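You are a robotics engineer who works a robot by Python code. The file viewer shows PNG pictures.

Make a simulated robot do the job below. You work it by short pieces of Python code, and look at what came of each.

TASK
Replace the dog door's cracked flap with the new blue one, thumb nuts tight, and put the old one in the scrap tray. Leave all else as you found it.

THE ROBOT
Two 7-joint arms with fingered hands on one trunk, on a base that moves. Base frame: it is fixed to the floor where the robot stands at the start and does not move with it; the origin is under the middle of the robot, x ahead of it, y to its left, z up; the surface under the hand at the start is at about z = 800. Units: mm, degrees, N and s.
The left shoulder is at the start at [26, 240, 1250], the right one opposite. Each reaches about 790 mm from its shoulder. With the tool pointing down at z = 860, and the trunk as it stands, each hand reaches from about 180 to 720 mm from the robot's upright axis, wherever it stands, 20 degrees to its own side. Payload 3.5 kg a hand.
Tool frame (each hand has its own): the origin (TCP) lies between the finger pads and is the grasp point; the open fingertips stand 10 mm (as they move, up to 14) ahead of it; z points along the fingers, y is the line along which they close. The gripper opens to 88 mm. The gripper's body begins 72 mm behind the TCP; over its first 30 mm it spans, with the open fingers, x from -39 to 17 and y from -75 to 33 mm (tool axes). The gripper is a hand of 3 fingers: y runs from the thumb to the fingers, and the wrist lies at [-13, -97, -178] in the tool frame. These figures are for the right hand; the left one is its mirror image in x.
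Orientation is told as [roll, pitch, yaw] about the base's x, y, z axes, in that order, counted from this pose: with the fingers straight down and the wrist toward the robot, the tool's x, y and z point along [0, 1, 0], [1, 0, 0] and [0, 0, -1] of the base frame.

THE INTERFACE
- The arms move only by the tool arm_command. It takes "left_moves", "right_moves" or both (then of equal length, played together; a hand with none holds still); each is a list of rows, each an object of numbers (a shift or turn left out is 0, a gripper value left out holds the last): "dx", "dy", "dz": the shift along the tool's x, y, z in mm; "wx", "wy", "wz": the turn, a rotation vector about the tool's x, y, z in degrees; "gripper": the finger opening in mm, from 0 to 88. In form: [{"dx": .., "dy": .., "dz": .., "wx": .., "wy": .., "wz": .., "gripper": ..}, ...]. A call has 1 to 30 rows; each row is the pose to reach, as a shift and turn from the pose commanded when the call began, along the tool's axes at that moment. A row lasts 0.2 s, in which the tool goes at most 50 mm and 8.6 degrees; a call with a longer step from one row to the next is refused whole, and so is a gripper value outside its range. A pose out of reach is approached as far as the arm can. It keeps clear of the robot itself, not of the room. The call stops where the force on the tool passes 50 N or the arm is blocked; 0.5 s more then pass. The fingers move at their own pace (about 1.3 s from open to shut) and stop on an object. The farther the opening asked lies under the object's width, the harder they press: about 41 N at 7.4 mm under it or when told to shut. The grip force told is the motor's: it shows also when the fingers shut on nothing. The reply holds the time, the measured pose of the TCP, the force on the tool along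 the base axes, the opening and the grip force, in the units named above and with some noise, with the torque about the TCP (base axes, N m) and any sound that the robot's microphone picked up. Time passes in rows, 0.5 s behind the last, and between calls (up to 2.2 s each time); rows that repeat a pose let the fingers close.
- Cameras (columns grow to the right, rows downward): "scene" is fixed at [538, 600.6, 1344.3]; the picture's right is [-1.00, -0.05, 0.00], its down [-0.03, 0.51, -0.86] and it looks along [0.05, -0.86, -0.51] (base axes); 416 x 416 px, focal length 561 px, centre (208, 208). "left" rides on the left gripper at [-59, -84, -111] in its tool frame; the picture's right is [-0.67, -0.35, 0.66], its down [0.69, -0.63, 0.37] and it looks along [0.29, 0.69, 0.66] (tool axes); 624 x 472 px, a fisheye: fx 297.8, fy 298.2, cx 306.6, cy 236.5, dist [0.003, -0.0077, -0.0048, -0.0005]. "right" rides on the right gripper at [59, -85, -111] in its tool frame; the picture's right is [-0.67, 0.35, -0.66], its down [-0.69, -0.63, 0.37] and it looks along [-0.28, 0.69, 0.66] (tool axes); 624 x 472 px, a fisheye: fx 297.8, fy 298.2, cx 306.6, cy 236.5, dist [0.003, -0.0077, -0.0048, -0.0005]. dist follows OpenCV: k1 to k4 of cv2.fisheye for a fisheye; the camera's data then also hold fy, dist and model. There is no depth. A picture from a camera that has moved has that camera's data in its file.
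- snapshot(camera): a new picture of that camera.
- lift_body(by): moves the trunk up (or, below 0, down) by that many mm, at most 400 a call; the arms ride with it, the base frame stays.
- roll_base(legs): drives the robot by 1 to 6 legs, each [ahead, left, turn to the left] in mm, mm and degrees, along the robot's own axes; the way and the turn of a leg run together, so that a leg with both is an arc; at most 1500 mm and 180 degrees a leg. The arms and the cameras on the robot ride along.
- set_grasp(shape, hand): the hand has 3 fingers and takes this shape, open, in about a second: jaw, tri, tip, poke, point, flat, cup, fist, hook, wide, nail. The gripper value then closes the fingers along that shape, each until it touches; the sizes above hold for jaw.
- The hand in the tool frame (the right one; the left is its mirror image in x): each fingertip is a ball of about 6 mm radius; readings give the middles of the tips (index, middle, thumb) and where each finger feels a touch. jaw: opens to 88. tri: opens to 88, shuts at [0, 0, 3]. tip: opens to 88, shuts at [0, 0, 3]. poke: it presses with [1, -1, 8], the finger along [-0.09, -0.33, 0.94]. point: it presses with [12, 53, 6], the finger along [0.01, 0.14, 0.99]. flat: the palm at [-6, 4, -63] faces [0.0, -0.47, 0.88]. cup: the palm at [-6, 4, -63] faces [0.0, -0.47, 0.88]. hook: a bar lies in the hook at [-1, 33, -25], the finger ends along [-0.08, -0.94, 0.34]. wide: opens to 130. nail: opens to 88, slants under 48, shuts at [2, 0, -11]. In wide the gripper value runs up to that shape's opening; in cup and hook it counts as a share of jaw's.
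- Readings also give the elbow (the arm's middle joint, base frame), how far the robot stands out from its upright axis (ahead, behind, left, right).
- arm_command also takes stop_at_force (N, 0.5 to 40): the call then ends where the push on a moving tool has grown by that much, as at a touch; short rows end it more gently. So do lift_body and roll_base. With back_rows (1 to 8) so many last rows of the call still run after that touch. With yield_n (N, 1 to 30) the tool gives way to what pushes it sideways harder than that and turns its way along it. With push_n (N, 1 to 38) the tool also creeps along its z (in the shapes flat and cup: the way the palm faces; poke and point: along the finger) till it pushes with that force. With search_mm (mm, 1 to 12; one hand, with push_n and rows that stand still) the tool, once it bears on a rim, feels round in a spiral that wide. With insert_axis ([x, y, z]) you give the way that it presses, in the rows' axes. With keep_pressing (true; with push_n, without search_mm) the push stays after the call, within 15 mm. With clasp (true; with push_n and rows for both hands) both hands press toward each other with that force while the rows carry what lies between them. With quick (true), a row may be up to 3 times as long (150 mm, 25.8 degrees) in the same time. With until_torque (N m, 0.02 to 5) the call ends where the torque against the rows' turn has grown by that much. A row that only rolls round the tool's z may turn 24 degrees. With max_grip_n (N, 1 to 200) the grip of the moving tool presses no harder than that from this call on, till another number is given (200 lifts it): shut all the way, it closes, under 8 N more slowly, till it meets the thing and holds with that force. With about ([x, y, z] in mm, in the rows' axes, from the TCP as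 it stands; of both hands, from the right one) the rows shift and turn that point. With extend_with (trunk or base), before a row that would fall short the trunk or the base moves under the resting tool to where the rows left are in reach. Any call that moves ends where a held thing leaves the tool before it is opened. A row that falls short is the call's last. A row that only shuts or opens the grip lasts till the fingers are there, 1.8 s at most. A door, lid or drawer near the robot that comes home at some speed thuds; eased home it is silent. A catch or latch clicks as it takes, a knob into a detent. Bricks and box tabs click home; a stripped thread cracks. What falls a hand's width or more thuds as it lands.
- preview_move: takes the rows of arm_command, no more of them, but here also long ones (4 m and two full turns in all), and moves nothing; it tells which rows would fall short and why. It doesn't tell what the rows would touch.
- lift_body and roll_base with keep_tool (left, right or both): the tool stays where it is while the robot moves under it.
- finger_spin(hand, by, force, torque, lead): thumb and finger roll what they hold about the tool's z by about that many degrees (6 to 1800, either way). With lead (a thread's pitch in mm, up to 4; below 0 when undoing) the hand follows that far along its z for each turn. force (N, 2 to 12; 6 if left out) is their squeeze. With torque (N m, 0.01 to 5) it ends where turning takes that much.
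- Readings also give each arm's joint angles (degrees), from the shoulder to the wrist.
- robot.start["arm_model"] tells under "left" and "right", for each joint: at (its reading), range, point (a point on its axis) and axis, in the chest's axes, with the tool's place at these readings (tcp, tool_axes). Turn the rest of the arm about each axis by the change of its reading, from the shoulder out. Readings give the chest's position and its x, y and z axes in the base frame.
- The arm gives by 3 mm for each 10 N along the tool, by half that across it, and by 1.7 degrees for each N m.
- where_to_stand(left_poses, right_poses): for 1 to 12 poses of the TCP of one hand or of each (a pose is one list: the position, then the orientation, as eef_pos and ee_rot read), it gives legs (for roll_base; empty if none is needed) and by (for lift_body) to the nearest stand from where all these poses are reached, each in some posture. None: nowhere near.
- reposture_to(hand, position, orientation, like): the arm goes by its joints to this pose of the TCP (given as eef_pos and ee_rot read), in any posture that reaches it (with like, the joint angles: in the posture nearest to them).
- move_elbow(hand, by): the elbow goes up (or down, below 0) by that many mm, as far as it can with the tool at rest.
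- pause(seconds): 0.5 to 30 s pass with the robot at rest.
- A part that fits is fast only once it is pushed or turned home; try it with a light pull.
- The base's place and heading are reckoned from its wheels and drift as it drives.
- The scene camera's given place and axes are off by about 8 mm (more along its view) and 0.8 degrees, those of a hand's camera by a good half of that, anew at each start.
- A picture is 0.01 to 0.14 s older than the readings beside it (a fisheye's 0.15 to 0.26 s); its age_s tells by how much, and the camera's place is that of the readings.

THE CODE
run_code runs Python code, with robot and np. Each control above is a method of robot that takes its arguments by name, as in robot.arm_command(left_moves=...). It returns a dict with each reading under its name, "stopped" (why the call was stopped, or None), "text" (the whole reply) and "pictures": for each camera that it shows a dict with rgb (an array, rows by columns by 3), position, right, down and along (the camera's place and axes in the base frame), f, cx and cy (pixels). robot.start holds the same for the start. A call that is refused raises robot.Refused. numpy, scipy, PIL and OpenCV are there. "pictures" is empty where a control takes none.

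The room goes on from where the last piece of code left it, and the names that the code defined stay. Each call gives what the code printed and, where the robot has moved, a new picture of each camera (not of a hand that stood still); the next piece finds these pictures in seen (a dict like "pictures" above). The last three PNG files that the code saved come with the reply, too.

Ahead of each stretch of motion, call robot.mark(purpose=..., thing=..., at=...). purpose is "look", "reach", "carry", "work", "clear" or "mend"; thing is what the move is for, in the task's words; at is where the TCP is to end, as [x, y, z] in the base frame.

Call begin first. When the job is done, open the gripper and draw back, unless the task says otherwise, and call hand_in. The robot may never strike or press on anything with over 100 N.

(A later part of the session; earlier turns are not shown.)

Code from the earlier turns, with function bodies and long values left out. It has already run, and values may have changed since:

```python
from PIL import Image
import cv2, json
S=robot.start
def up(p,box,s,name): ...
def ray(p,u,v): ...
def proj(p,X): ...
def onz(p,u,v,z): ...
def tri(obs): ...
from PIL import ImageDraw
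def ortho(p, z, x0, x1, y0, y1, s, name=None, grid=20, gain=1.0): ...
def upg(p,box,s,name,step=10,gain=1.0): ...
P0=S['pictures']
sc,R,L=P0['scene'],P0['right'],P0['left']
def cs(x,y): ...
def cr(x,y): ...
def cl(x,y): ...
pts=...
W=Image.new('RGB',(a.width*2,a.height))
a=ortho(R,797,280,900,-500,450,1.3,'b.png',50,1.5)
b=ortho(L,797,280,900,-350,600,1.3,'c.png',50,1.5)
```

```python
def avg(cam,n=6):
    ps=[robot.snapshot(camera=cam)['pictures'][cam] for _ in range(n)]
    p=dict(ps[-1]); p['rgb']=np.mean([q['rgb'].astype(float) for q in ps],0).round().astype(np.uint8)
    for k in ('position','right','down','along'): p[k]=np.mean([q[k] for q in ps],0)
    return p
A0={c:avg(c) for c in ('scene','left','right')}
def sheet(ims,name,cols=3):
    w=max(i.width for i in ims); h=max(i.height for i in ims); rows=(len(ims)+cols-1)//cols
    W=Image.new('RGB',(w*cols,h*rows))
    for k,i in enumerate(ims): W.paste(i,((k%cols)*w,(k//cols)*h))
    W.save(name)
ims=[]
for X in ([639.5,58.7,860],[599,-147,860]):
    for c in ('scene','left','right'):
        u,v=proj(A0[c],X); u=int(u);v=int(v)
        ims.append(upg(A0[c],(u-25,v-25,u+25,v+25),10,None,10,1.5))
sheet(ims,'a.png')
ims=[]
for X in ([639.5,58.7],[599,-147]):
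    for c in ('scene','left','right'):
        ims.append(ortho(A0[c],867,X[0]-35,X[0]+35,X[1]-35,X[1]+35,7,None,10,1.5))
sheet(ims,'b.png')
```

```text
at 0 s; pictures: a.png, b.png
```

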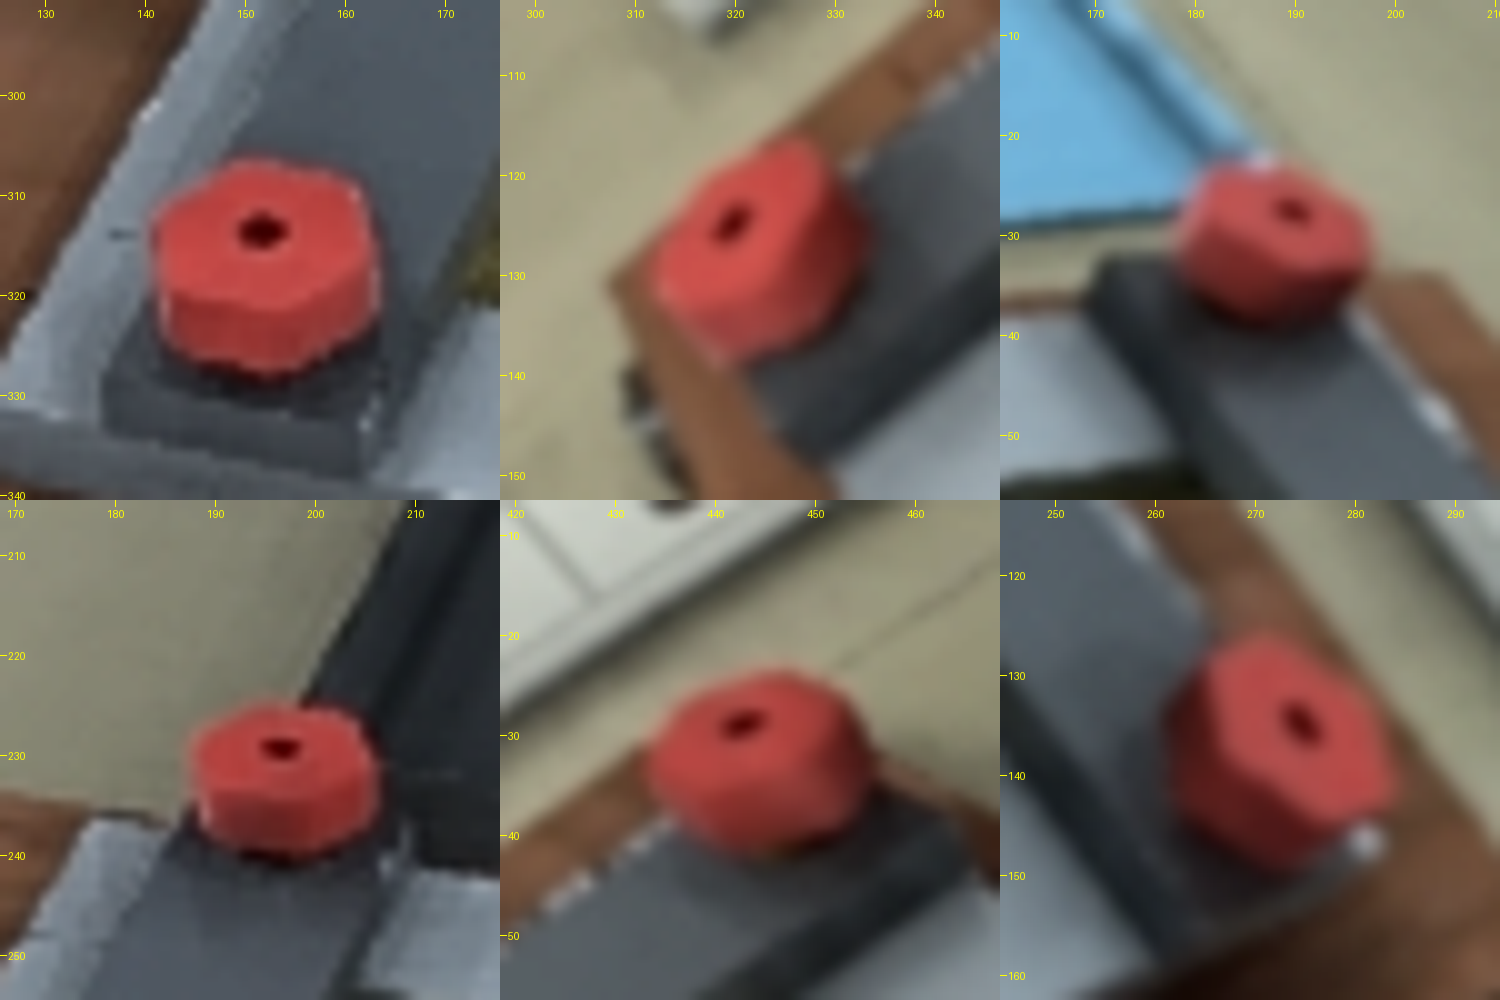

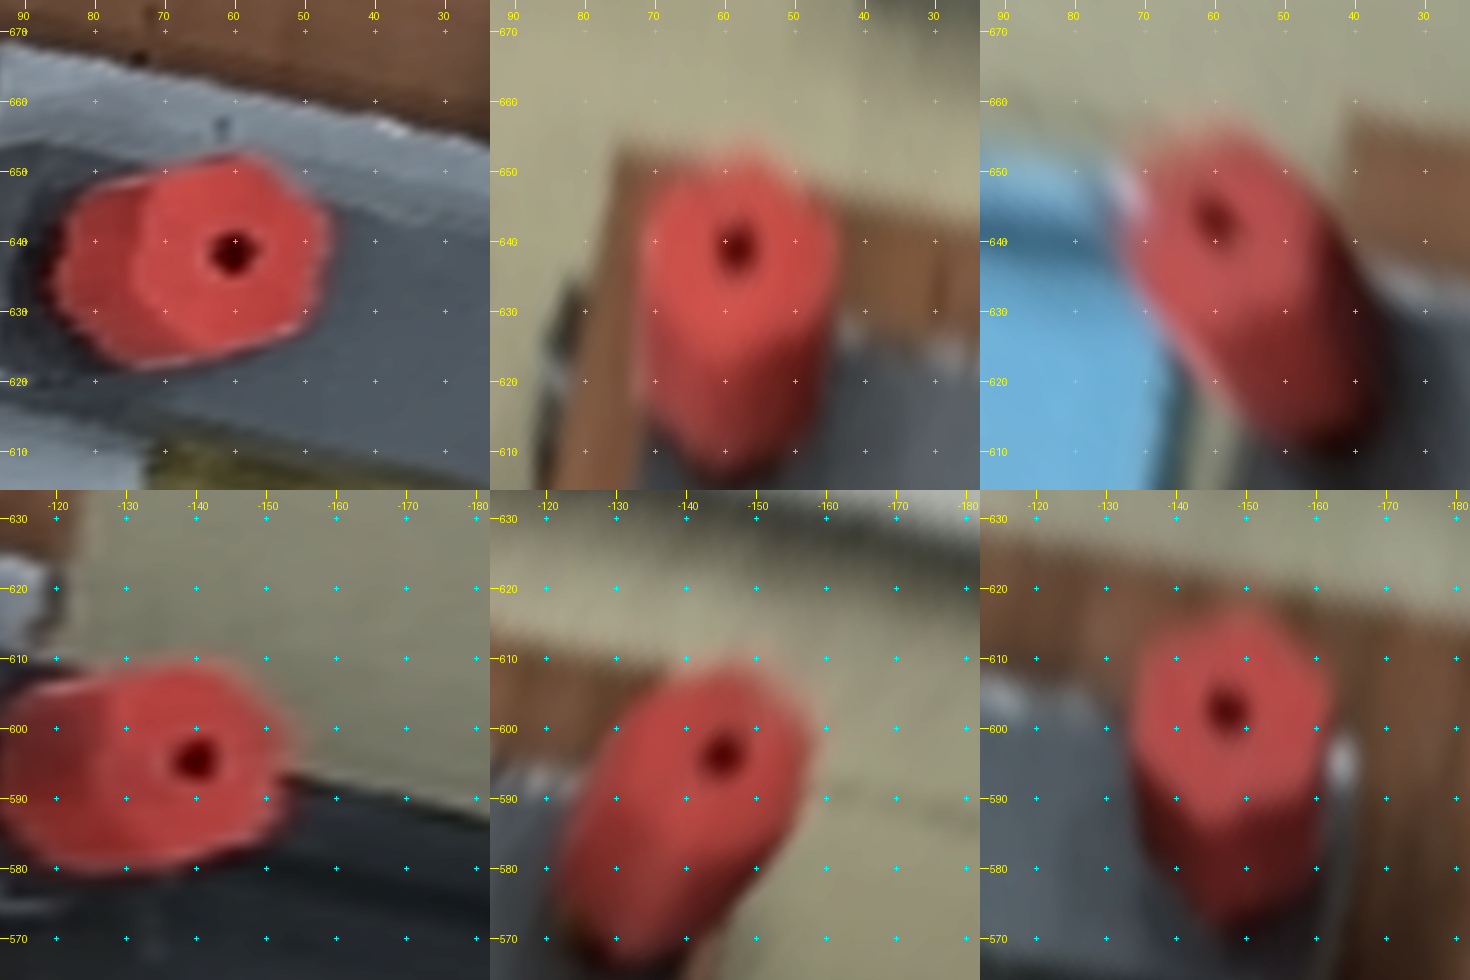

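```python
from scipy.spatial.transform import Rotation as Rot, Slerp
R0=np.array([[0,1,0],[1,0,0],[0,0,-1.]]).T
def Rof(rpy): return Rot.from_euler('xyz',rpy,degrees=True).as_matrix()@R0
ST={'r':S}
def upd(r):
    if 'left_eef_pos' in r: ST['r']=r
    return r
def pose(h):
    r=ST['r']; return np.array(r[h+'_eef_pos'],float),Rof(r[h+'_ee_rot'])
def row(p0,Ra,p,Rb,g=None):
    d=Ra.T@(np.array(p)-p0); w=Rot.from_matrix(Ra.T@Rb).as_rotvec(degrees=True)
    o=dict(dx=d[0],dy=d[1],dz=d[2],wx=w[0],wy=w[1],wz=w[2])
    o={k:round(float(v),2) for k,v in o.items()}
    if g is not None: o['gripper']=float(g)
    return o
def path(h,wps,step=35,rstep=7,n=None,g=None,blend=25,ease=True):
    """wps: list of (pos, rpy); smooth path through them, corners rounded"""
    p0,Ra=pose(h)
    P=[p0]+[np.array(w[0],float) for w in wps]; Rs=[Ra]+[Rof(w[1]) for w in wps]
    seg=[max(np.linalg.norm(P[i+1]-P[i]),np.degrees(Rot.from_matrix(Rs[i].T@Rs[i+1]).magnitude())*step/rstep,1e-3) for i in range(len(wps))]
    T=np.r_[0,np.cumsum(seg)]; sl=Slerp(T,Rot.from_matrix(np.array(Rs))); P=np.array(P)
    def at(t):
        q=np.array([np.interp(t,T,P[:,k]) for k in range(3)])
        for i in range(1,len(T)-1):
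            b=min(blend,seg[i-1]/2,seg[i]/2)
            if b>0 and abs(t-T[i])<b:
                a=np.array([np.interp(T[i]-b,T,P[:,k]) for k in range(3)]); c=np.array([np.interp(T[i]+b,T,P[:,k]) for k in range(3)])
                s=(t-T[i]+b)/(2*b); q=(1-s)**2*a+2*s*(1-s)*P[i]+s*s*c
        return q
    if n is None: n=int(np.ceil(T[-1]/step*(1.2 if ease else 1)))+(1 if ease else 0)
    n=max(n,1)
    s=np.arange(1,n+1)/n
    if ease: s=0.6*s+0.4*(3*s*s-2*s**3)
    return [row(p0,Ra,at(t),sl(min(t,T[-1])).as_matrix(),g) for t in s*T[-1]]
def show(r,hands=('left','right')):
    print('t',r.get('time_s'),'stopped:',r.get('stopped'))
    for h in hands:
        print(' ',h,r[h+'_eef_pos'],r[h+'_ee_rot'],'F',r[h+'_ft_force'],'T',r[h+'_wrist_torque'],'open',r[h+'_opening'],'grip',r[h+'_gripper_force'])
    known=('time_s','left_','right_','trunk travel','robot x','stands out','chest ')
    for l in r['text'].split('\n'):
        if not l.startswith(known) or 'touch' in l: print('  |',l)
def move(left=None,right=None,gl=None,gr=None,step=35,rstep=7,blend=25,ease=True,n=None,**kw):
    a={}
    ns=[len(path(h,w,step,rstep,None,None,blend,ease)) for h,w in (('left',left),('right',right)) if w]
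    n=n or max(ns)
    if left: a['left_moves']=path('left',left,step,rstep,n,gl,blend,ease)
    if right: a['right_moves']=path('right',right,step,rstep,n,gr,blend,ease)
    r=upd(robot.arm_command(**a,**kw)); show(r,[h for h,w in (('left',left),('right',right)) if w]); return r
LP=[[640,59,864,0,0,-41],[665,228,812,0,0,-9],[420,230,812,0,0,-11],[619,-44,845,0,0,-11],[517,-24,845,0,0,-11],[470,270,803,0,0,-11],[665,228,900,0,0,-9]]
RP=[[599,-147,864,0,0,19],[660,-260,812,0,0,19],[517,-24,845,0,0,-11],[465,-285,820,0,0,-9]]
print(robot.where_to_stand(left_poses=LP,right_poses=RP)['text'])
for h,PP in (('left',LP),('right',RP)):
    for q in PP:
        p0,Ra=pose(h)
        r=robot.preview_move(**{h+'_moves':[row(p0,Ra,q[:3],Rof(q[3:]))]})
        print(h,q,r['text'][:300])
```

```text
legs: [[75.0, 0.0, 0.0]]
by: -100.0
left [640, 59, 864, 0, 0, -41] every row is in reach
left fingertips at the last pose, as now bent (base frame): [[672.0, 24.0, 864.0], [682.0, 34.0, 863.0], [601.0, 92.0, 865.0]]
left [665, 228, 812, 0, 0, -9] left hand would fall short: row 1 (row 1: the arm is stretched; short by 4.0 mm and 0.0 degrees; the last pose is in reach with the trunk moved by -100.0 mm; with extend_with the robot looks for a place from which the rows are in reach)
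left fingertips at the last pose, as now bent (base frame): [[7
left [420, 230, 812, 0, 0, -11] every row is in reach
left fingertips at the last pose, as now bent (base frame): [[466.0, 216.0, 812.0], [469.0, 230.0, 811.0], [369.0, 240.0, 812.0]]
left [619, -44, 845, 0, 0, -11] left hand would fall short: row 1 (row 1: the arm is stretched; short by 3.0 mm and 0.0 degrees; the last pose is in reach with the trunk moved by -100.0 mm; with extend_with the robot looks for a place from which the rows are in reach)
left fingertips at the last pose, as now bent (base frame): [[6
left [517, -24, 845, 0, 0, -11] every row is in reach
left fingertips at the last pose, as now bent (base frame): [[563.0, -38.0, 845.0], [566.0, -24.0, 844.0], [467.0, -14.0, 846.0]]
left [470, 270, 803, 0, 0, -11] every row is in reach
left fingertips at the last pose, as now bent (base frame): [[516.0, 256.0, 803.0], [519.0, 270.0, 802.0], [420.0, 280.0, 804.0]]
left [665, 228, 900, 0, 0, -9] every row is in reach
left fingertips at the last pose, as now bent (base frame): [[711.0, 216.0, 900.0], [714.0, 230.0, 899.0], [614.0, 236.0, 901.0]]
right [599, -147, 864, 0, 0, 19] every row is in reach
right fingertips at the last pose, as now bent (base frame): [[643.0, -126.0, 864.0], [649.0, -139.0, 863.0], [551.0, -163.0, 865.0]]
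right [660, -260, 812, 0, 0, 19] right hand would fall short: row 1 (row 1: the arm is stretched; short by 9.0 mm and 1.0 degrees; the last pose is in reach with the trunk moved by -100.0 mm; with extend_with the robot looks for a place from which the rows are in reach)
right fingertips at the last pose, as now bent (base frame): [
right [517, -24, 845, 0, 0, -11] every row is in reach
right fingertips at the last pose, as now bent (base frame): [[566.0, -28.0, 845.0], [564.0, -42.0, 844.0], [468.0, -14.0, 846.0]]
right [465, -285, 820, 0, 0, -9] every row is in reach
right fingertips at the last pose, as now bent (base frame): [[514.0, -287.0, 820.0], [513.0, -301.0, 819.0], [415.0, -277.0, 821.0]]
at 0 s; pictures: scene
```

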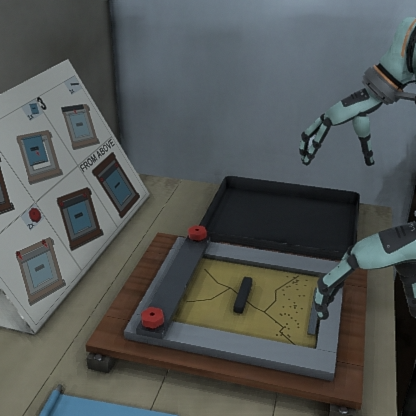

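```python
robot.mark(purpose='reach',thing='thumb nuts',at=[639.5,58.7,905])
upd(robot.set_grasp(shape='tip',hand='left')); r=upd(robot.set_grasp(shape='tip',hand='right')); show(r)
r=move(left=[([639.5,58.7,1005],[0,0,-41])],right=[([599.5,-147,1005],[0,0,19])],gl=50,gr=50)
print(r['left_fingertips'],r['right_fingertips'],r['left_joint angles'],r['right_joint angles'])
A1={c:avg(c,4) for c in ('scene','left','right')}; A1['r']=r
```

```text
t 1.8 stopped: None
  left [386.3, 123.1, 956.2] [0.1, 0.1, 0.0] F [0.1, 0.3, -0.5] T [0.0, 0.0, -0.02] open 87.9 grip 0.0
  right [373.6, -219.1, 970.4] [0.0, 0.1, 0.0] F [0.5, 0.4, 0.4] T [0.0, 0.0, -0.01] open 88.0 grip 0.0
t 5.1 stopped: None
  left [637.6, 57.4, 1006.7] [0.0, 0.1, -41.2] F [0.5, 0.1, 0.0] T [-0.03, -0.01, 0.01] open 48.1 grip 0.1
  right [600.8, -146.1, 1004.8] [-0.2, 0.0, 19.0] F [0.5, -0.3, 0.3] T [0.02, -0.02, -0.01] open 49.1 grip 0.1
  | left joints allow a turn about the tool's z of: [30.0, -90.0]
  | right joints allow a turn about the tool's z of: [110.0, -80.0]
[[-0.1, 30.0, 2.7], [7.3, -2.7, -39.9], [-0.1, -32.8, 2.2]] [[-0.5, 30.1, 3.1], [-6.6, -3.3, -38.5], [-0.3, -32.3, 3.3]] [61.4, 12.7, -17.4, 57.4, 65.3, -85.8, 9.8] [46.0, 15.0, -8.7, 83.5, 54.1, -101.6, 35.0]
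at 5 s; pictures: scene, right, left
```

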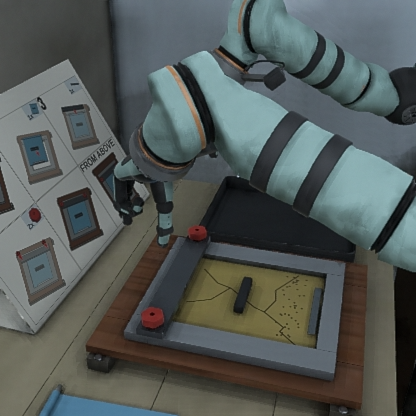

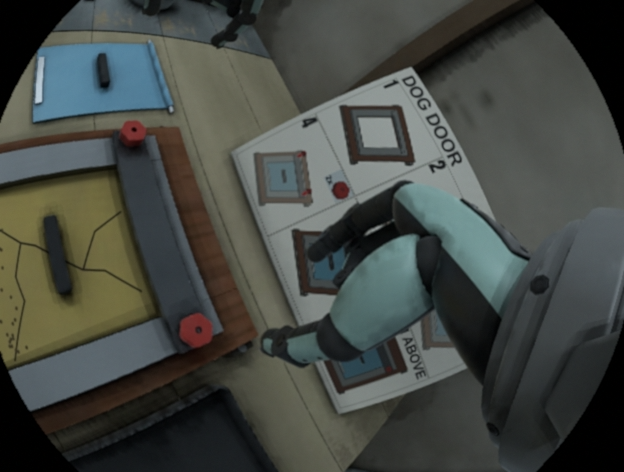

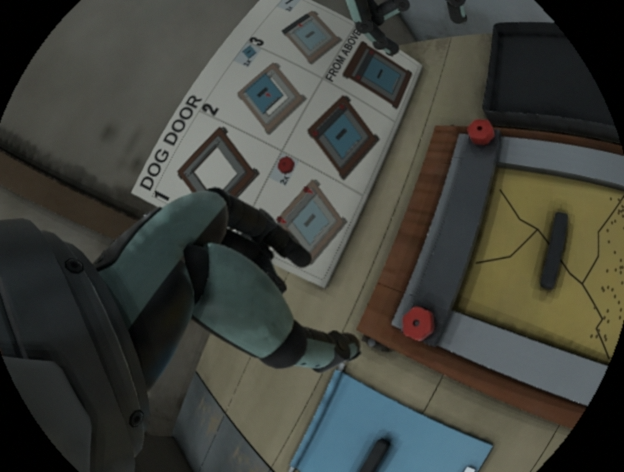

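```python
r=upd(robot.lift_body(by=-100)); show(r); print(r['chest position'],r['left_joint angles'],r['right_joint angles'],r['left_elbow'],r['right_elbow'])
A2={c:avg(c,4) for c in ('scene','left','right')}; A2['r']=r
```

```text
t 6.9 stopped: None
  left [636.6, 59.5, 908.3] [0.1, 0.0, -41.2] F [-0.5, 1.3, -0.2] T [-0.02, 0.0, -0.01] open 48.1 grip 0.1
  right [598.3, -145.2, 908.3] [-0.2, -0.3, 18.9] F [-0.1, -0.1, -0.2] T [0.03, -0.01, 0.03] open 49.1 grip 0.1
[14.2, -0.4, 1151.3] [61.5, 17.1, -19.9, 70.0, 67.9, -90.7, 18.1] [47.4, 19.2, -10.7, 92.7, 58.4, -106.2, 42.0] [327.6, 260.2, 999.3] [281.3, -297.3, 945.4]
at 7 s; pictures: scene, right, left
```

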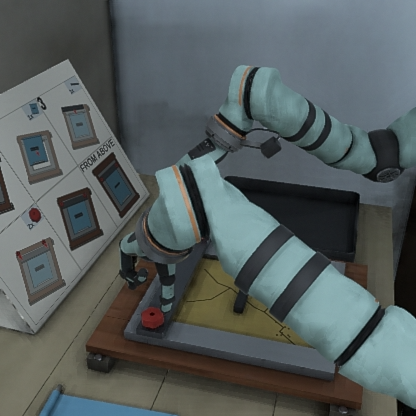

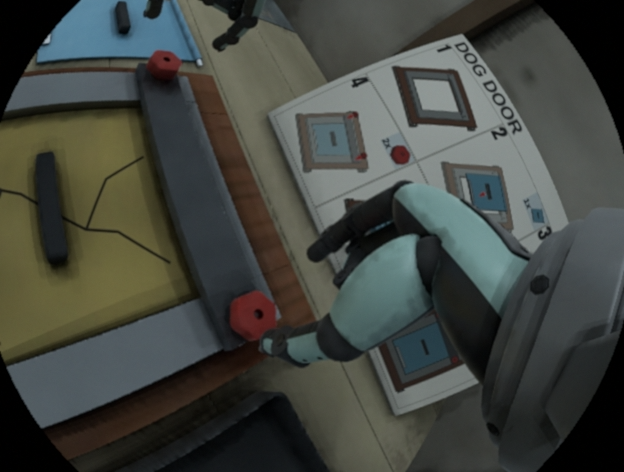

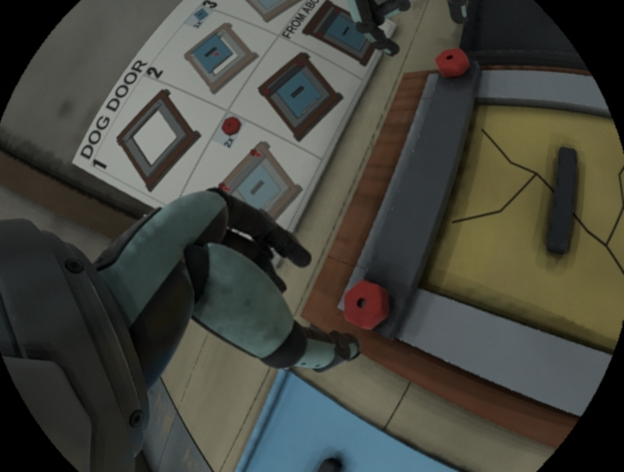

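```python
def patch(p,X,half,s=4,e1=(1,0,0),e2=(0,1,0)):
    n=int(2*half*s)+1; t=(np.arange(n)-(n-1)/2)/s
    G=np.array(X)[None,None,:]-t[:,None,None]*np.array(e1)-t[None,:,None]*np.array(e2)
    uv=proj(p,G).astype(np.float32)
    ok=(uv[...,0]>1).all() and (uv[...,0]<p['rgb'].shape[1]-2).all() and (uv[...,1]>1).all() and (uv[...,1]<p['rgb'].shape[0]-2).all()
    g=p['rgb'].astype(np.float32).mean(2)
    return cv2.remap(g,uv[...,0],uv[...,1],cv2.INTER_CUBIC),ok
def match(ref,p,X,half,srch=7,s=4,e1=(1,0,0),e2=(0,1,0)):
    T,_=patch(ref,X,half,s,e1,e2); I,ok=patch(p,X,half+srch,s,e1,e2)
    if not ok: return None
    C=cv2.matchTemplate(I,T,cv2.TM_CCOEFF_NORMED); i,j=np.unravel_index(C.argmax(),C.shape)
    if i in (0,C.shape[0]-1) or j in (0,C.shape[1]-1): return None
    di=(C[i-1,j]-C[i+1,j])/(2*(C[i-1,j]-2*C[i,j]+C[i+1,j])); dj=(C[i,j-1]-C[i,j+1])/(2*(C[i,j-1]-2*C[i,j]+C[i,j+1]))
    Y=np.array(X)-((i+di)/s-srch)*np.array(e1)-((j+dj)/s-srch)*np.array(e2)
    return proj(p,Y),float(C.max()),Y
PICS={'s0':('scene',A0['scene'])}
for n,A in (('0',A0),('1',A1),('2',A2)):
    PICS['l'+n]=('left',A['left']); PICS['r'+n]=('right',A['right'])
a=ortho(A1['right'],830.5,400,680,-180,100,3.3,None,20,1.4); b=ortho(A1['left'],830.5,400,680,-180,100,3.3,None,20,1.4)
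sheet([b,a],'a.png',2)
a=ortho(A1['right'],797,520,800,100,380,3.3,None,20,1.4); b=ortho(A1['left'],797,520,800,100,380,3.3,None,20,1.4)
sheet([b,a],'b.png',2)
ims=[]
for X in ([639.5,58.7],[599,-147]):
    for c in ('l1','r1','l2','r2'):
        ims.append(ortho(PICS[c][1],867,X[0]-30,X[0]+30,X[1]-30,X[1]+30,7,None,10,1.5))
sheet(ims,'c.png',4)
```

```text
at 7 s; pictures: a.png, b.png, c.png
```

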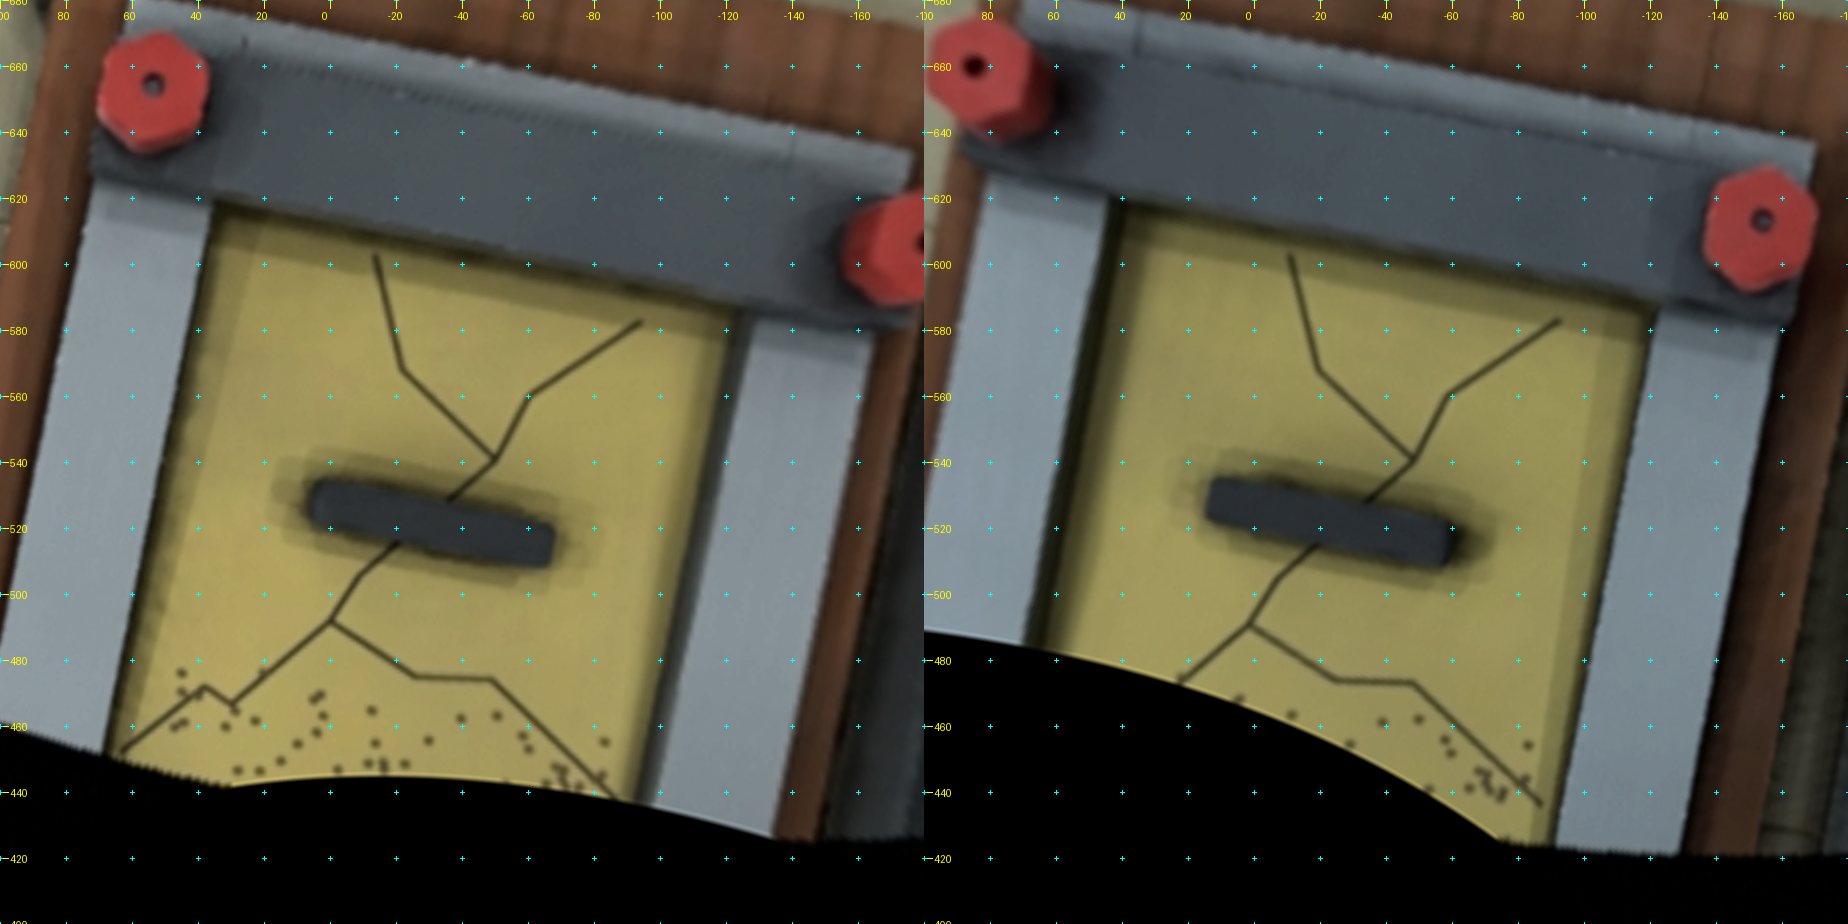

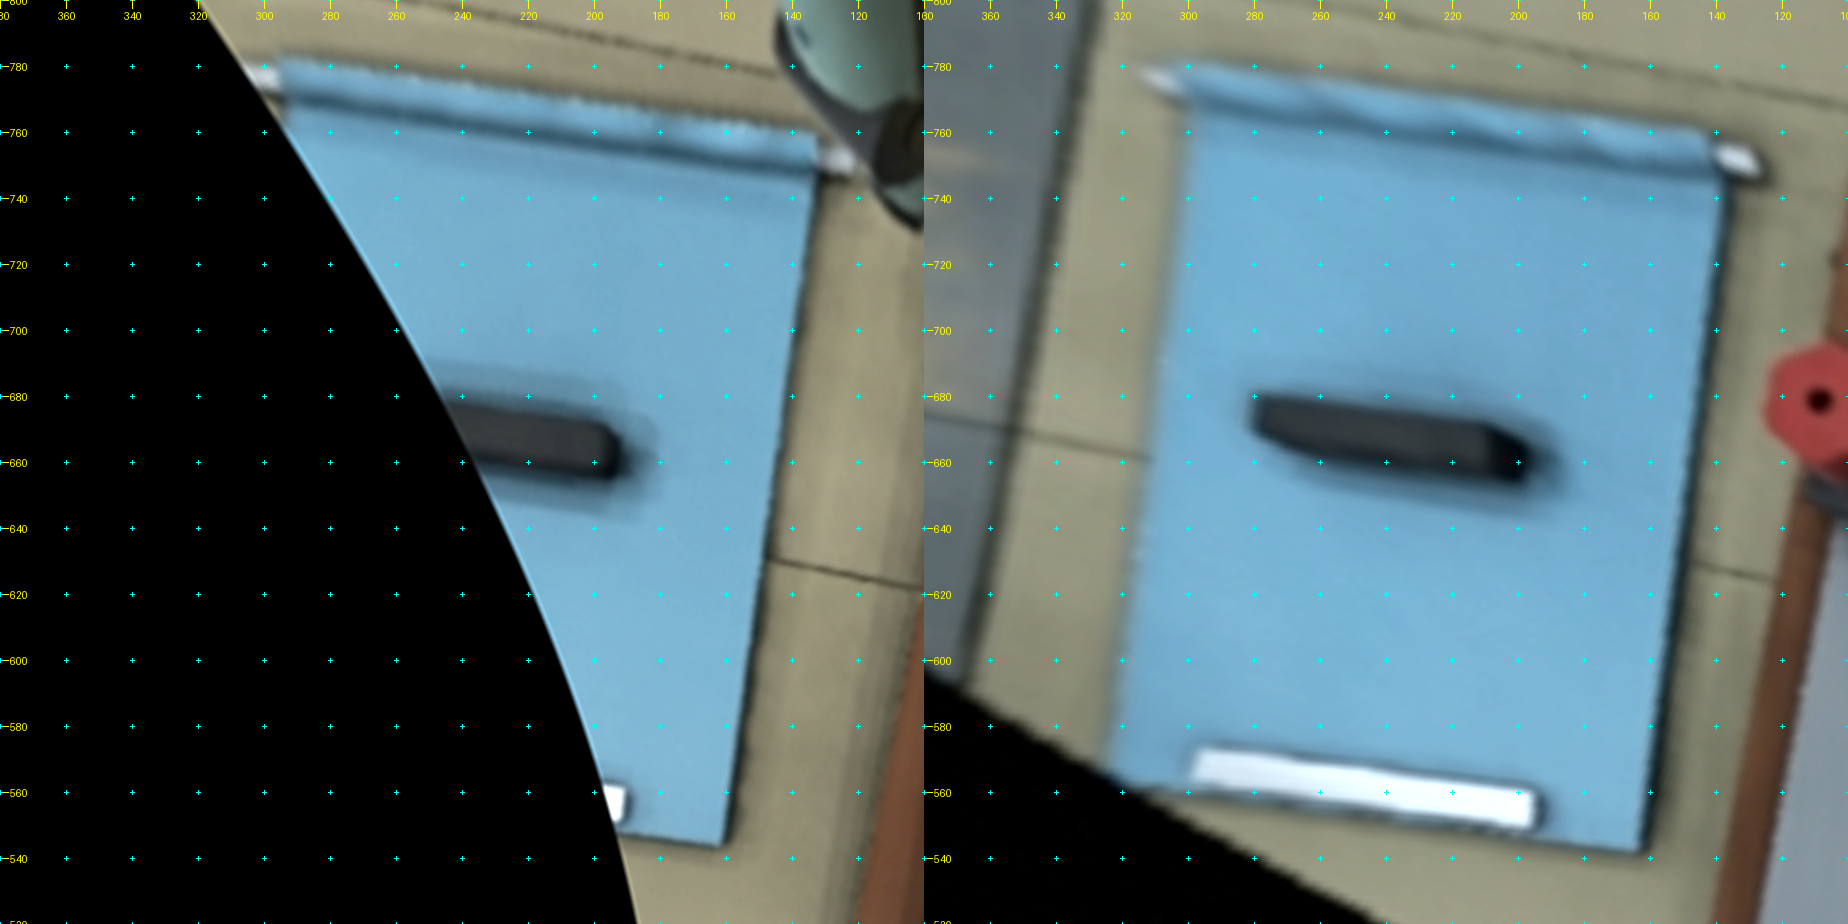

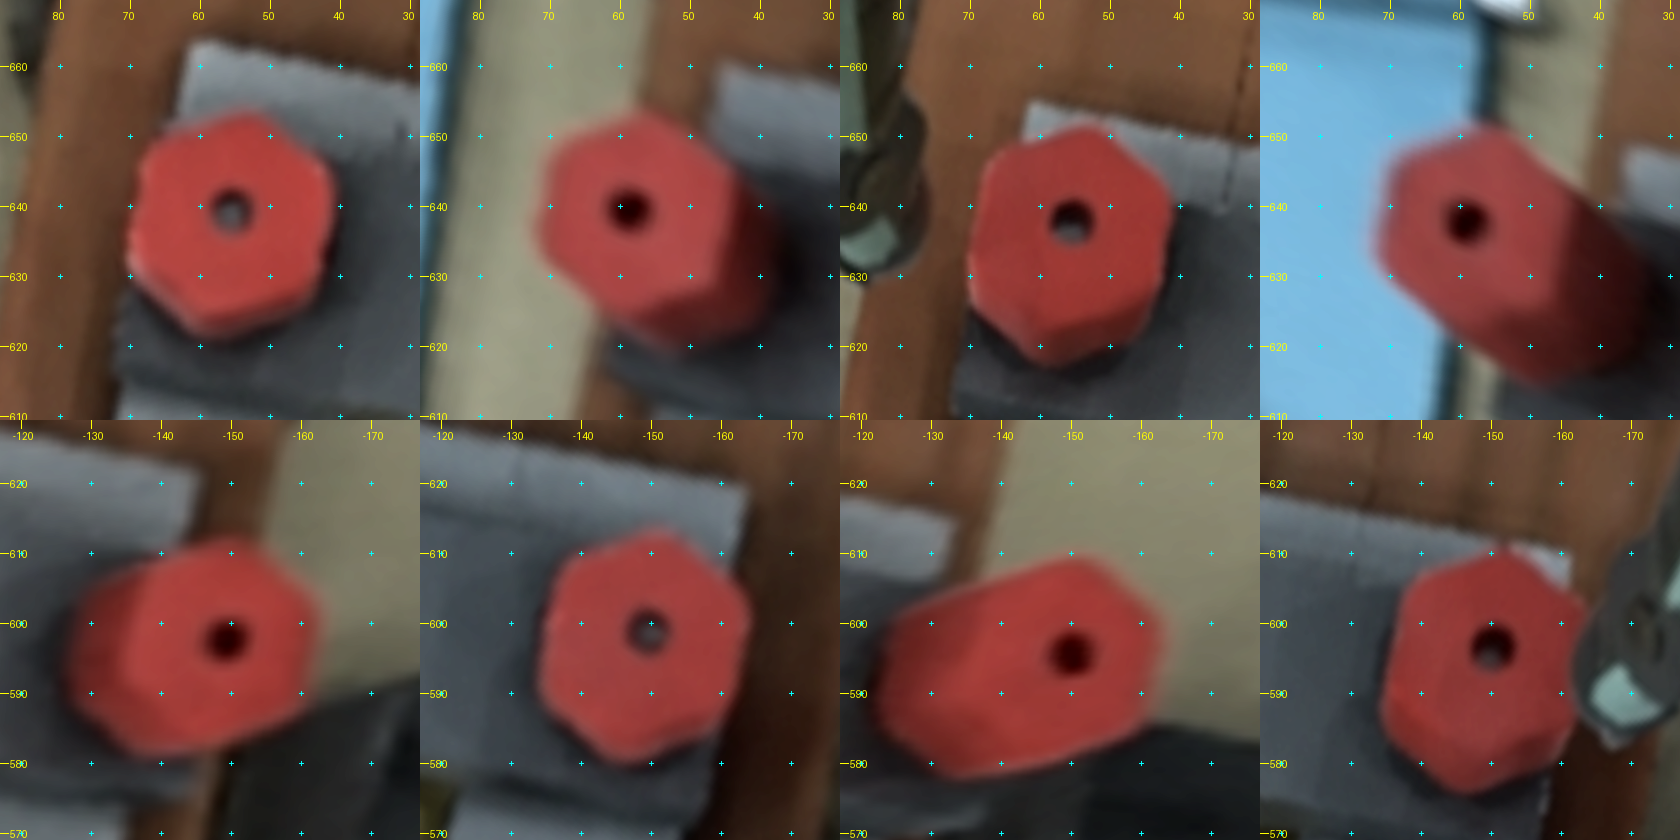

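```python
from scipy.optimize import least_squares
OBS=[]  # (pic, landmark, u, v)
LM={}
ref=PICS['l1'][1]
for name,X,h in [('cA',(492,0.5,830.5),10),('cB',(541,-49.5,830.5),8),('cC',(474,-49,830.5),9),('cD',(568,-21.5,830.5),10),('cE',(602,-13.5,830.5),6),('cF',(582.5,-93.5,830.5),7),('cG',(560,-60,830.5),9),('cH',(470,35,830.5),11),('cI',(475,-26,830.5),9),('cJ',(544,161,797),8),('cK',(631,147,797),8)]:
    LM[name]=np.array(X,float)
    for k,(c,p) in PICS.items():
        m=match(ref,p,X,h,srch=10 if c=='scene' else 7)
        if m and m[1]>0.85: OBS.append((k,name,*m[0])); 
    print(name,[o[0] for o in OBS if o[1]==name])
def hole(p,X,rad=7,s=6):
    I,ok=patch(p,X,rad,s); 
    if not ok: return None
    n=I.shape[0]; t=(np.arange(n)-(n-1)/2)/s
    G=np.array(X)[None,None,:]-t[:,None,None]*np.array([1,0,0])-t[None,:,None]*np.array([0,1,0])
    uv=proj(p,G).astype(np.float32); f=p['rgb'].astype(np.float32); red=f[...,0]-0.5*(f[...,1]+f[...,2])
    I=cv2.remap(red,uv[...,0],uv[...,1],cv2.INTER_CUBIC)
    bg=np.percentile(I,70); mn=I.min(); w=np.clip(((bg-I)/(bg-mn)-0.3)/0.25,0,1); w[np.hypot(t[:,None],t[None,:])>rad]=0
    Y=(G*w[...,None]).sum((0,1))/w.sum(); return proj(p,Y),Y
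for name,X in (('nL',(639,57.5,867)),('nR',(597.5,-148,867))):
    LM[name]=np.array(X,float)
    for k,(c,p) in PICS.items():
        X0=np.array(X,float)
        if k=='s0' and name=='nR': X0=np.array([595.5,-140,867])
        if k=='r0': X0[0]+=4
        m=hole(p,X0); m=hole(p,m[1],6); OBS.append((k,name,*m[0])); print(name,k,m[1].round(1))
CAL={c:np.zeros(6) for c in ('scene','left','right')}
def corr(p,c,x=None,y=None):
    x=CAL[c] if x is None else x
    M=np.array([p['right'],p['down'],p['along']]).T
    U,_,Vt=np.linalg.svd(M); M=U@Vt
    pos=np.array(p['position'])+M@x[:3]; M2=M@Rot.from_rotvec(x[3:],degrees=True).as_matrix()
    if y is not None: pos=pos+y[:3]; M2=Rot.from_rotvec(y[3:],degrees=True).as_matrix()@M2
    q=dict(p); q.update(position=pos,right=M2[:,0],down=M2[:,1],along=M2[:,2]); return q
PY={}
def BA(extra=None,verbose=True):
    names=[n for n in LM if sum(o[1]==n for o in OBS)>=2]; pk=list(PICS); cams=['scene','left','right']
    def unpack(z):
        return {c:z[6*i:6*i+6] for i,c in enumerate(cams)},{k:z[18+6*i:24+6*i] for i,k in enumerate(pk)},{n:z[18+6*len(pk)+3*i:21+6*len(pk)+3*i] for i,n in enumerate(names)}
    def res(z):
        C,Y,X=unpack(z); Q={k:corr(PICS[k][1],PICS[k][0],C[PICS[k][0]],Y[k]) for k in pk}
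        r=[(proj(Q[k],X[n])-(u,v))/0.4 for k,n,u,v in OBS if n in X]
        r+=[C['scene']/np.array([5,5,10,.5,.5,.5]),C['left']/np.array([3,3,4,.3,.3,.3]),C['right']/np.array([3,3,4,.3,.3,.3])]
        r+=[Y[k]/np.array([.4,.4,.4,.08,.08,.08]) for k in pk]
        if extra: r+=extra(C,Q,X)
        return np.concatenate(r)
    z0=np.concatenate([CAL[c] for c in cams]+[PY.get(k,np.zeros(6)) for k in pk]+[LM[n] for n in names])
    o=least_squares(res,z0,loss='soft_l1',f_scale=2)
    C,Y,X=unpack(o.x); CAL.update(C); PY.update(Y); LM.update(X)
    sd=np.sqrt(np.diag(np.linalg.inv(o.jac.T@o.jac))); _,_,SX=unpack(sd)
    if verbose:
        n=2*len([1 for q in OBS if q[1] in X]); print('rms px',np.sqrt(np.mean(o.fun[:n]**2))*.4)
        for c in cams: print(c,C[c].round(2))
        for n in names: print(n,X[n].round(1),SX[n].round(1))
    return o
o=BA()
ims=[]
for h in ('left','right'):
    p=A2[h]; r=A2['r']; P=np.array(r[h+'_eef_pos']); Rm=Rof(r[h+'_ee_rot'])
    for t in (0,2):
        X=P+Rm@np.array(r[h+'_fingertips'][t]); u,v=proj(p,X); u2,v2=proj(corr(p,h),X)
        box=(int(u)-30,int(v)-30,int(u)+30,int(v)+30); im=upg(p,box,8,None,10,1.8); d=ImageDraw.Draw(im)
        rr=6*298/np.linalg.norm(X-p['position'])*8
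        for (a,b),col in (((u,v),'yellow'),((u2,v2),'red')):
            a=(a-box[0]+.5)*8;b=(b-box[1]+.5)*8; d.ellipse([a-rr,b-rr,a+rr,b+rr],outline=col)
        ims.append(im)
sheet(ims,'a.png',2)
```

```text
cA ['s0', 'l0', 'r0', 'l1', 'r1']
cB ['s0', 'l1', 'r1', 'l2', 'r2']
cC ['s0', 'l0', 'r0', 'l1', 'r1']
cD ['s0', 'l0', 'r0', 'l1', 'r1', 'l2', 'r2']
cE ['s0', 'l0', 'r0', 'l1', 'r1', 'l2', 'r2']
cF ['s0', 'l0', 'r0', 'l1', 'r1', 'l2', 'r2']
cG ['s0', 'l0', 'r0', 'l1', 'r1', 'l2', 'r2']
cH ['s0', 'l0', 'r0', 'l1']
cI ['s0', 'l0', 'r0', 'l1']
cJ ['l0', 'r0', 'l1', 'r1', 'r2']
cK ['l0', 'r0', 'l1', 'r1', 'l2', 'r2']
nL s0 [638.5  60.3 867. ]
nL l0 [638.9  58.3 867. ]
nL r0 [643.5  60.3 867. ]
nL l1 [639.2  55.5 867. ]
nL r1 [639.4  58.8 867. ]
nL l2 [637.6  55.6 867. ]
nL r2 [637.7  59.1 867. ]
nR s0 [ 595.1 -139.5  867. ]
nR l0 [ 596.3 -145.3  867. ]
nR r0 [ 601.8 -147.3  867. ]
nR l1 [ 597.5 -149.2  867. ]
nR r1 [ 598.6 -149.6  867. ]
nR l2 [ 595.4 -150.   867. ]
nR r2 [ 596.2 -150.3  867. ]
rms px 0.2647041772505158
scene [ 3.3  -3.62  0.96  0.26 -0.05 -0.77]
left [ 1.25 -1.31 -1.28  0.12  0.3  -0.11]
right [-2.12 -0.18  0.14 -0.46 -0.08  0.22]
cA [ 4.887e+02 -2.000e-01  8.357e+02] [1.1 1.1 2.5]
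cB [536.6 -49.3 835.7] [1.1 1.  2.5]
cC [470.8 -49.  835.7] [1.1 1.  2.5]
cD [563.1 -21.7 835.9] [1.1 1.1 2.5]
cE [596.5 -13.9 835.5] [1.2 1.1 2.5]
cF [577.2 -92.2 835.6] [1.1 1.1 2.6]
cG [555.4 -59.6 835.6] [1.1 1.  2.5]
cH [467.2  33.7 835.7] [1.1 1.1 2.5]
cI [471.9 -26.3 835.8] [1.1 1.  2.5]
cJ [539.9 157.9 800.5] [1.3 1.4 2.6]
cK [626.  144.9 798.7] [1.4 1.5 2.7]
nL [634.1  54.  869.8] [1.3 1.2 2.5]
nR [ 592.6 -148.6  870.1] [1.2 1.1 2.5]
at 7 s; pictures: a.png
```

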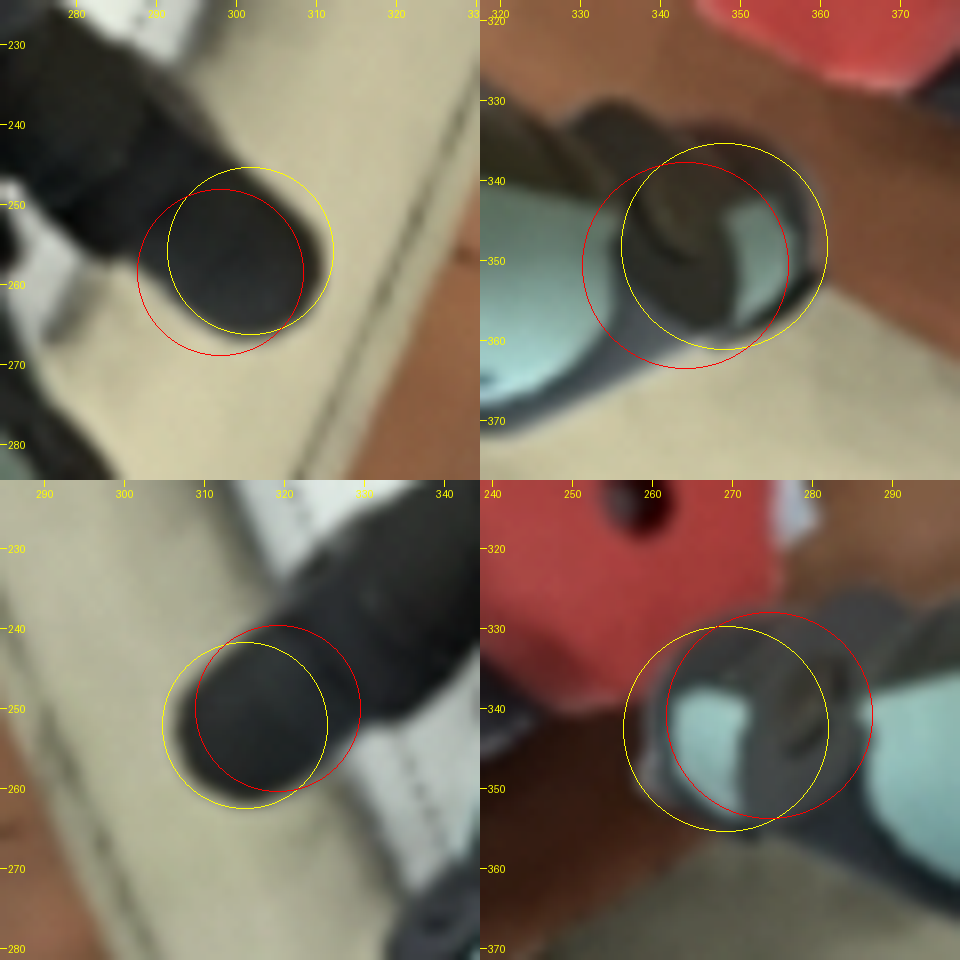

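```python
def tipW(r,h,t): return np.array(r[h+'_eef_pos'])+Rof(r[h+'_ee_rot'])@np.array(r[h+'_fingertips'][t])
A0['r']=S
PICS['s1']=('scene',A1['scene']); PICS['s2']=('scene',A2['scene'])
cand=[('l1',A1,'right',0),('r1',A1,'left',0),('l2',A2,'right',0),('r2',A2,'left',0),('l1',A1,'right',2),('r2',A2,'left',2),('s0',A0,'right',2),('s0',A0,'left',2),('s1',A1,'left',2),('l0',A0,'left',0),('r0',A0,'right',0),('l0',A0,'left',1)]
ims=[];BOX=[]
for k,A,h,t in cand:
    c,p=PICS[k]; X=tipW(A['r'],h,t); u,v=proj(p,X); u2,v2=proj(corr(p,c),X)
    box=(int(u)-20,int(v)-20,int(u)+20,int(v)+20); im=upg(p,box,10,None,10,1.8); d=ImageDraw.Draw(im); BOX.append(box)
    rr=5.5*p['f']/np.linalg.norm(X-p['position'])*10
    for (a,b),col in (((u,v),'yellow'),((u2,v2),'red')):
        a=(a-box[0]+.5)*10;b=(b-box[1]+.5)*10; d.ellipse([a-rr,b-rr,a+rr,b+rr],outline=col)
    d.text((30,380),f'{k} {h} {t} y({u:.1f},{v:.1f}) r({u2:.1f},{v2:.1f})',fill='white'); ims.append(im)
sheet(ims,'a.png',4)
for A in (A0,A1,A2):
    for h in ('left','right'):
        r=A['r']; Rm=Rof(r[h+'_ee_rot']); print(h,(Rm.T@(A[h]['position']-np.array(r[h+'_eef_pos']))).round(1),(Rm.T@A[h]['along']).round(4),r[h+'_fingertips'],r['robot x, y, heading'])
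```

```text
left [ -60.6  -85.2 -112. ] [0.2881 0.6934 0.6606] [[-4.2, 49.3, 2.1], [9.1, 49.5, 2.9], [-0.1, -49.6, 1.3]] [-1.5, -0.6, 0.1]
right [  59.5  -83.5 -111.6] [-0.2854  0.6949  0.6602] [[5.5, 49.1, 2.4], [-9.0, 50.4, 3.2], [0.2, -50.7, 0.4]] [-1.5, -0.6, 0.1]
left [ -57.5  -84.8 -111.3] [0.2866 0.6941 0.6603] [[-0.1, 30.0, 2.7], [7.3, -2.7, -39.9], [-0.1, -32.8, 2.2]] [-1.5, -0.6, 0.1]
right [  58.3  -86.3 -111.8] [-0.2856  0.6963  0.6585] [[-0.5, 30.1, 3.1], [-6.6, -3.3, -38.5], [-0.3, -32.3, 3.3]] [-1.5, -0.6, 0.1]
left [ -58.7  -82.9 -112.9] [0.2865 0.6938 0.6608] [[-0.1, 30.0, 2.7], [7.3, -2.7, -39.9], [-0.1, -32.8, 2.2]] [-1.5, -0.6, 0.1]
right [  58.2  -85.7 -111.1] [-0.2851  0.6942  0.6608] [[-0.5, 30.1, 3.1], [-6.6, -3.3, -38.5], [-0.3, -32.3, 3.3]] [-1.5, -0.6, 0.1]
at 7 s; pictures: a.png
```

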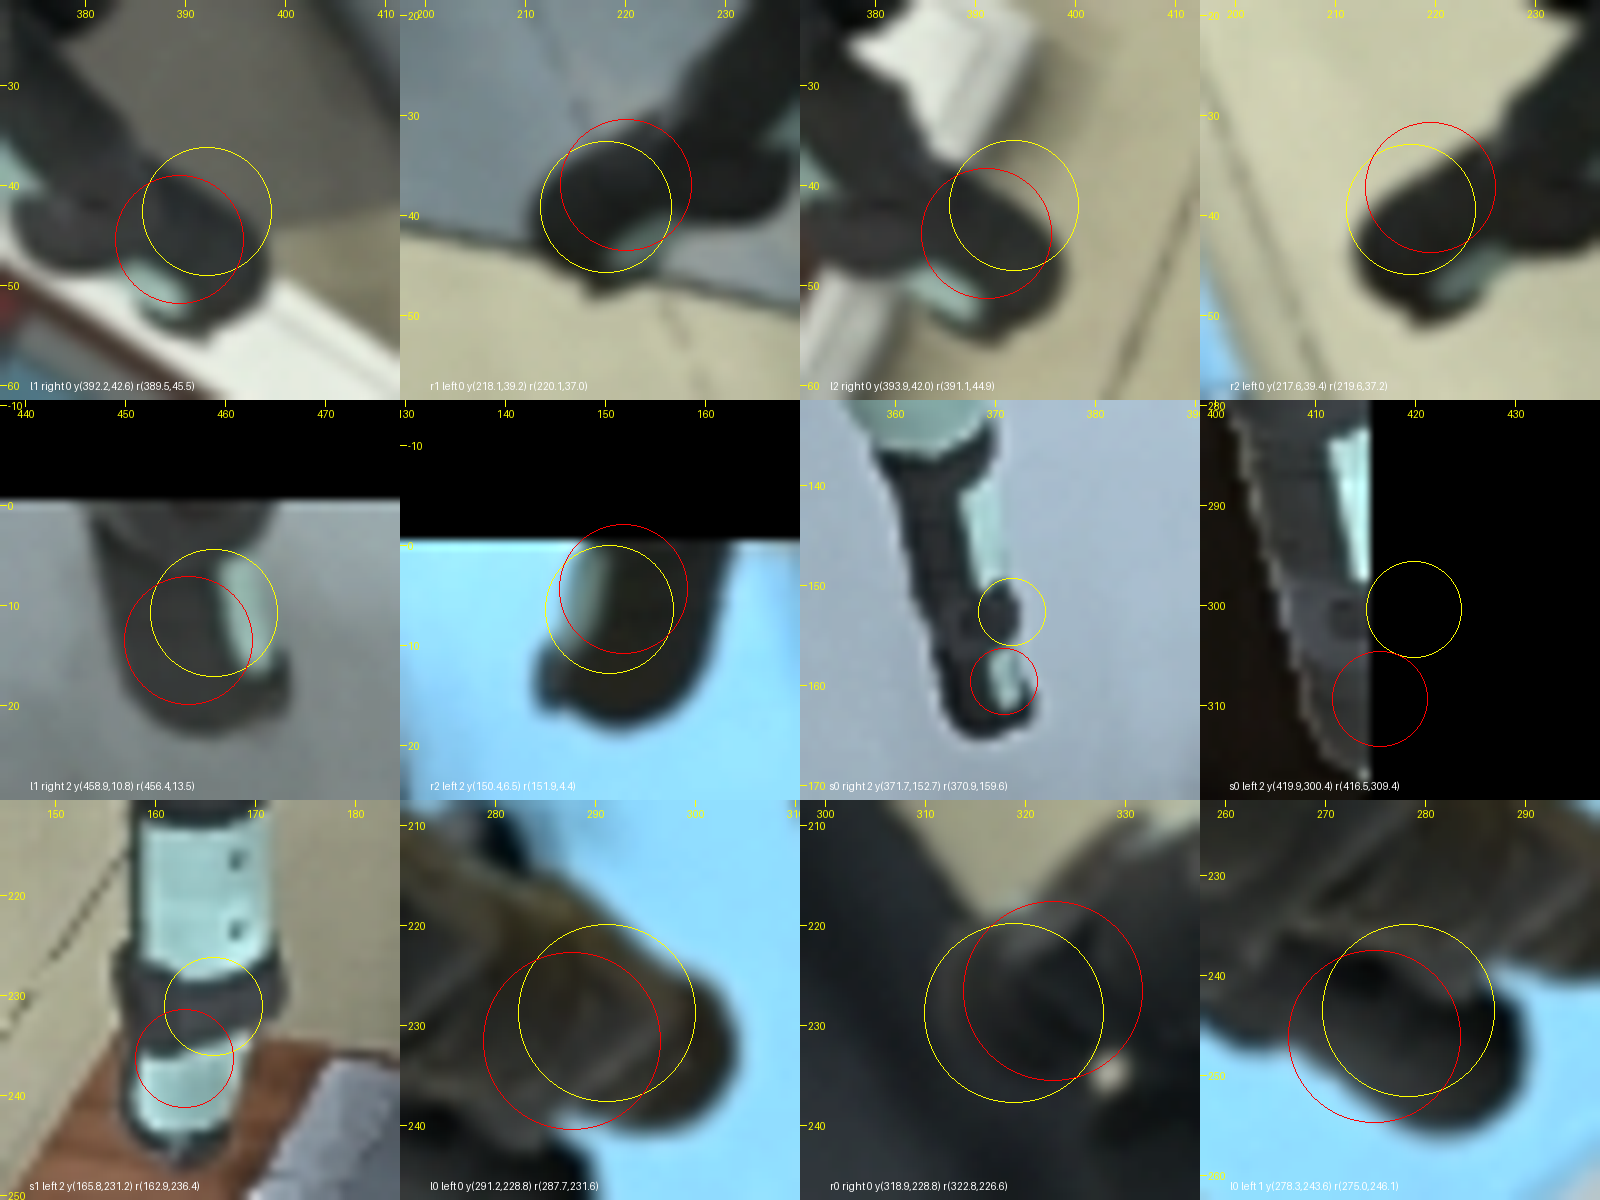

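```python
for h in ('left','right'):
    rs=[robot.snapshot(camera=h) for _ in range(12)]
    print(rs[0].keys())
    print(h,np.array([r['pictures'][h]['position'] for r in rs]).std(0),np.array([r['pictures'][h]['along'] for r in rs]).std(0), rs[0]['pictures'][h]['position'])
    if h+'_eef_pos' in rs[0]:
        E=np.array([r[h+'_eef_pos'] for r in rs]); print(E.mean(0),E.std(0)); E=np.array([r[h+'_ee_rot'] for r in rs]); print(E.mean(0),E.std(0))
print(rs[0]['text'])
```

```text
dict_keys(['stopped', 'text', 'taken', 'pictures'])
left [1.13686838e-13 1.42108547e-14 2.27373675e-13] [0.00000000e+00 2.77555756e-17 1.11022302e-16] [ 535.4   69.8 1021.1]
dict_keys(['stopped', 'text', 'taken', 'pictures'])
right [1.13686838e-13 2.84217094e-14 1.13686838e-13] [0. 0. 0.] [ 497.7 -117.7 1018.7]
taken
at 7 s; pictures: none, as the robot has not moved
```

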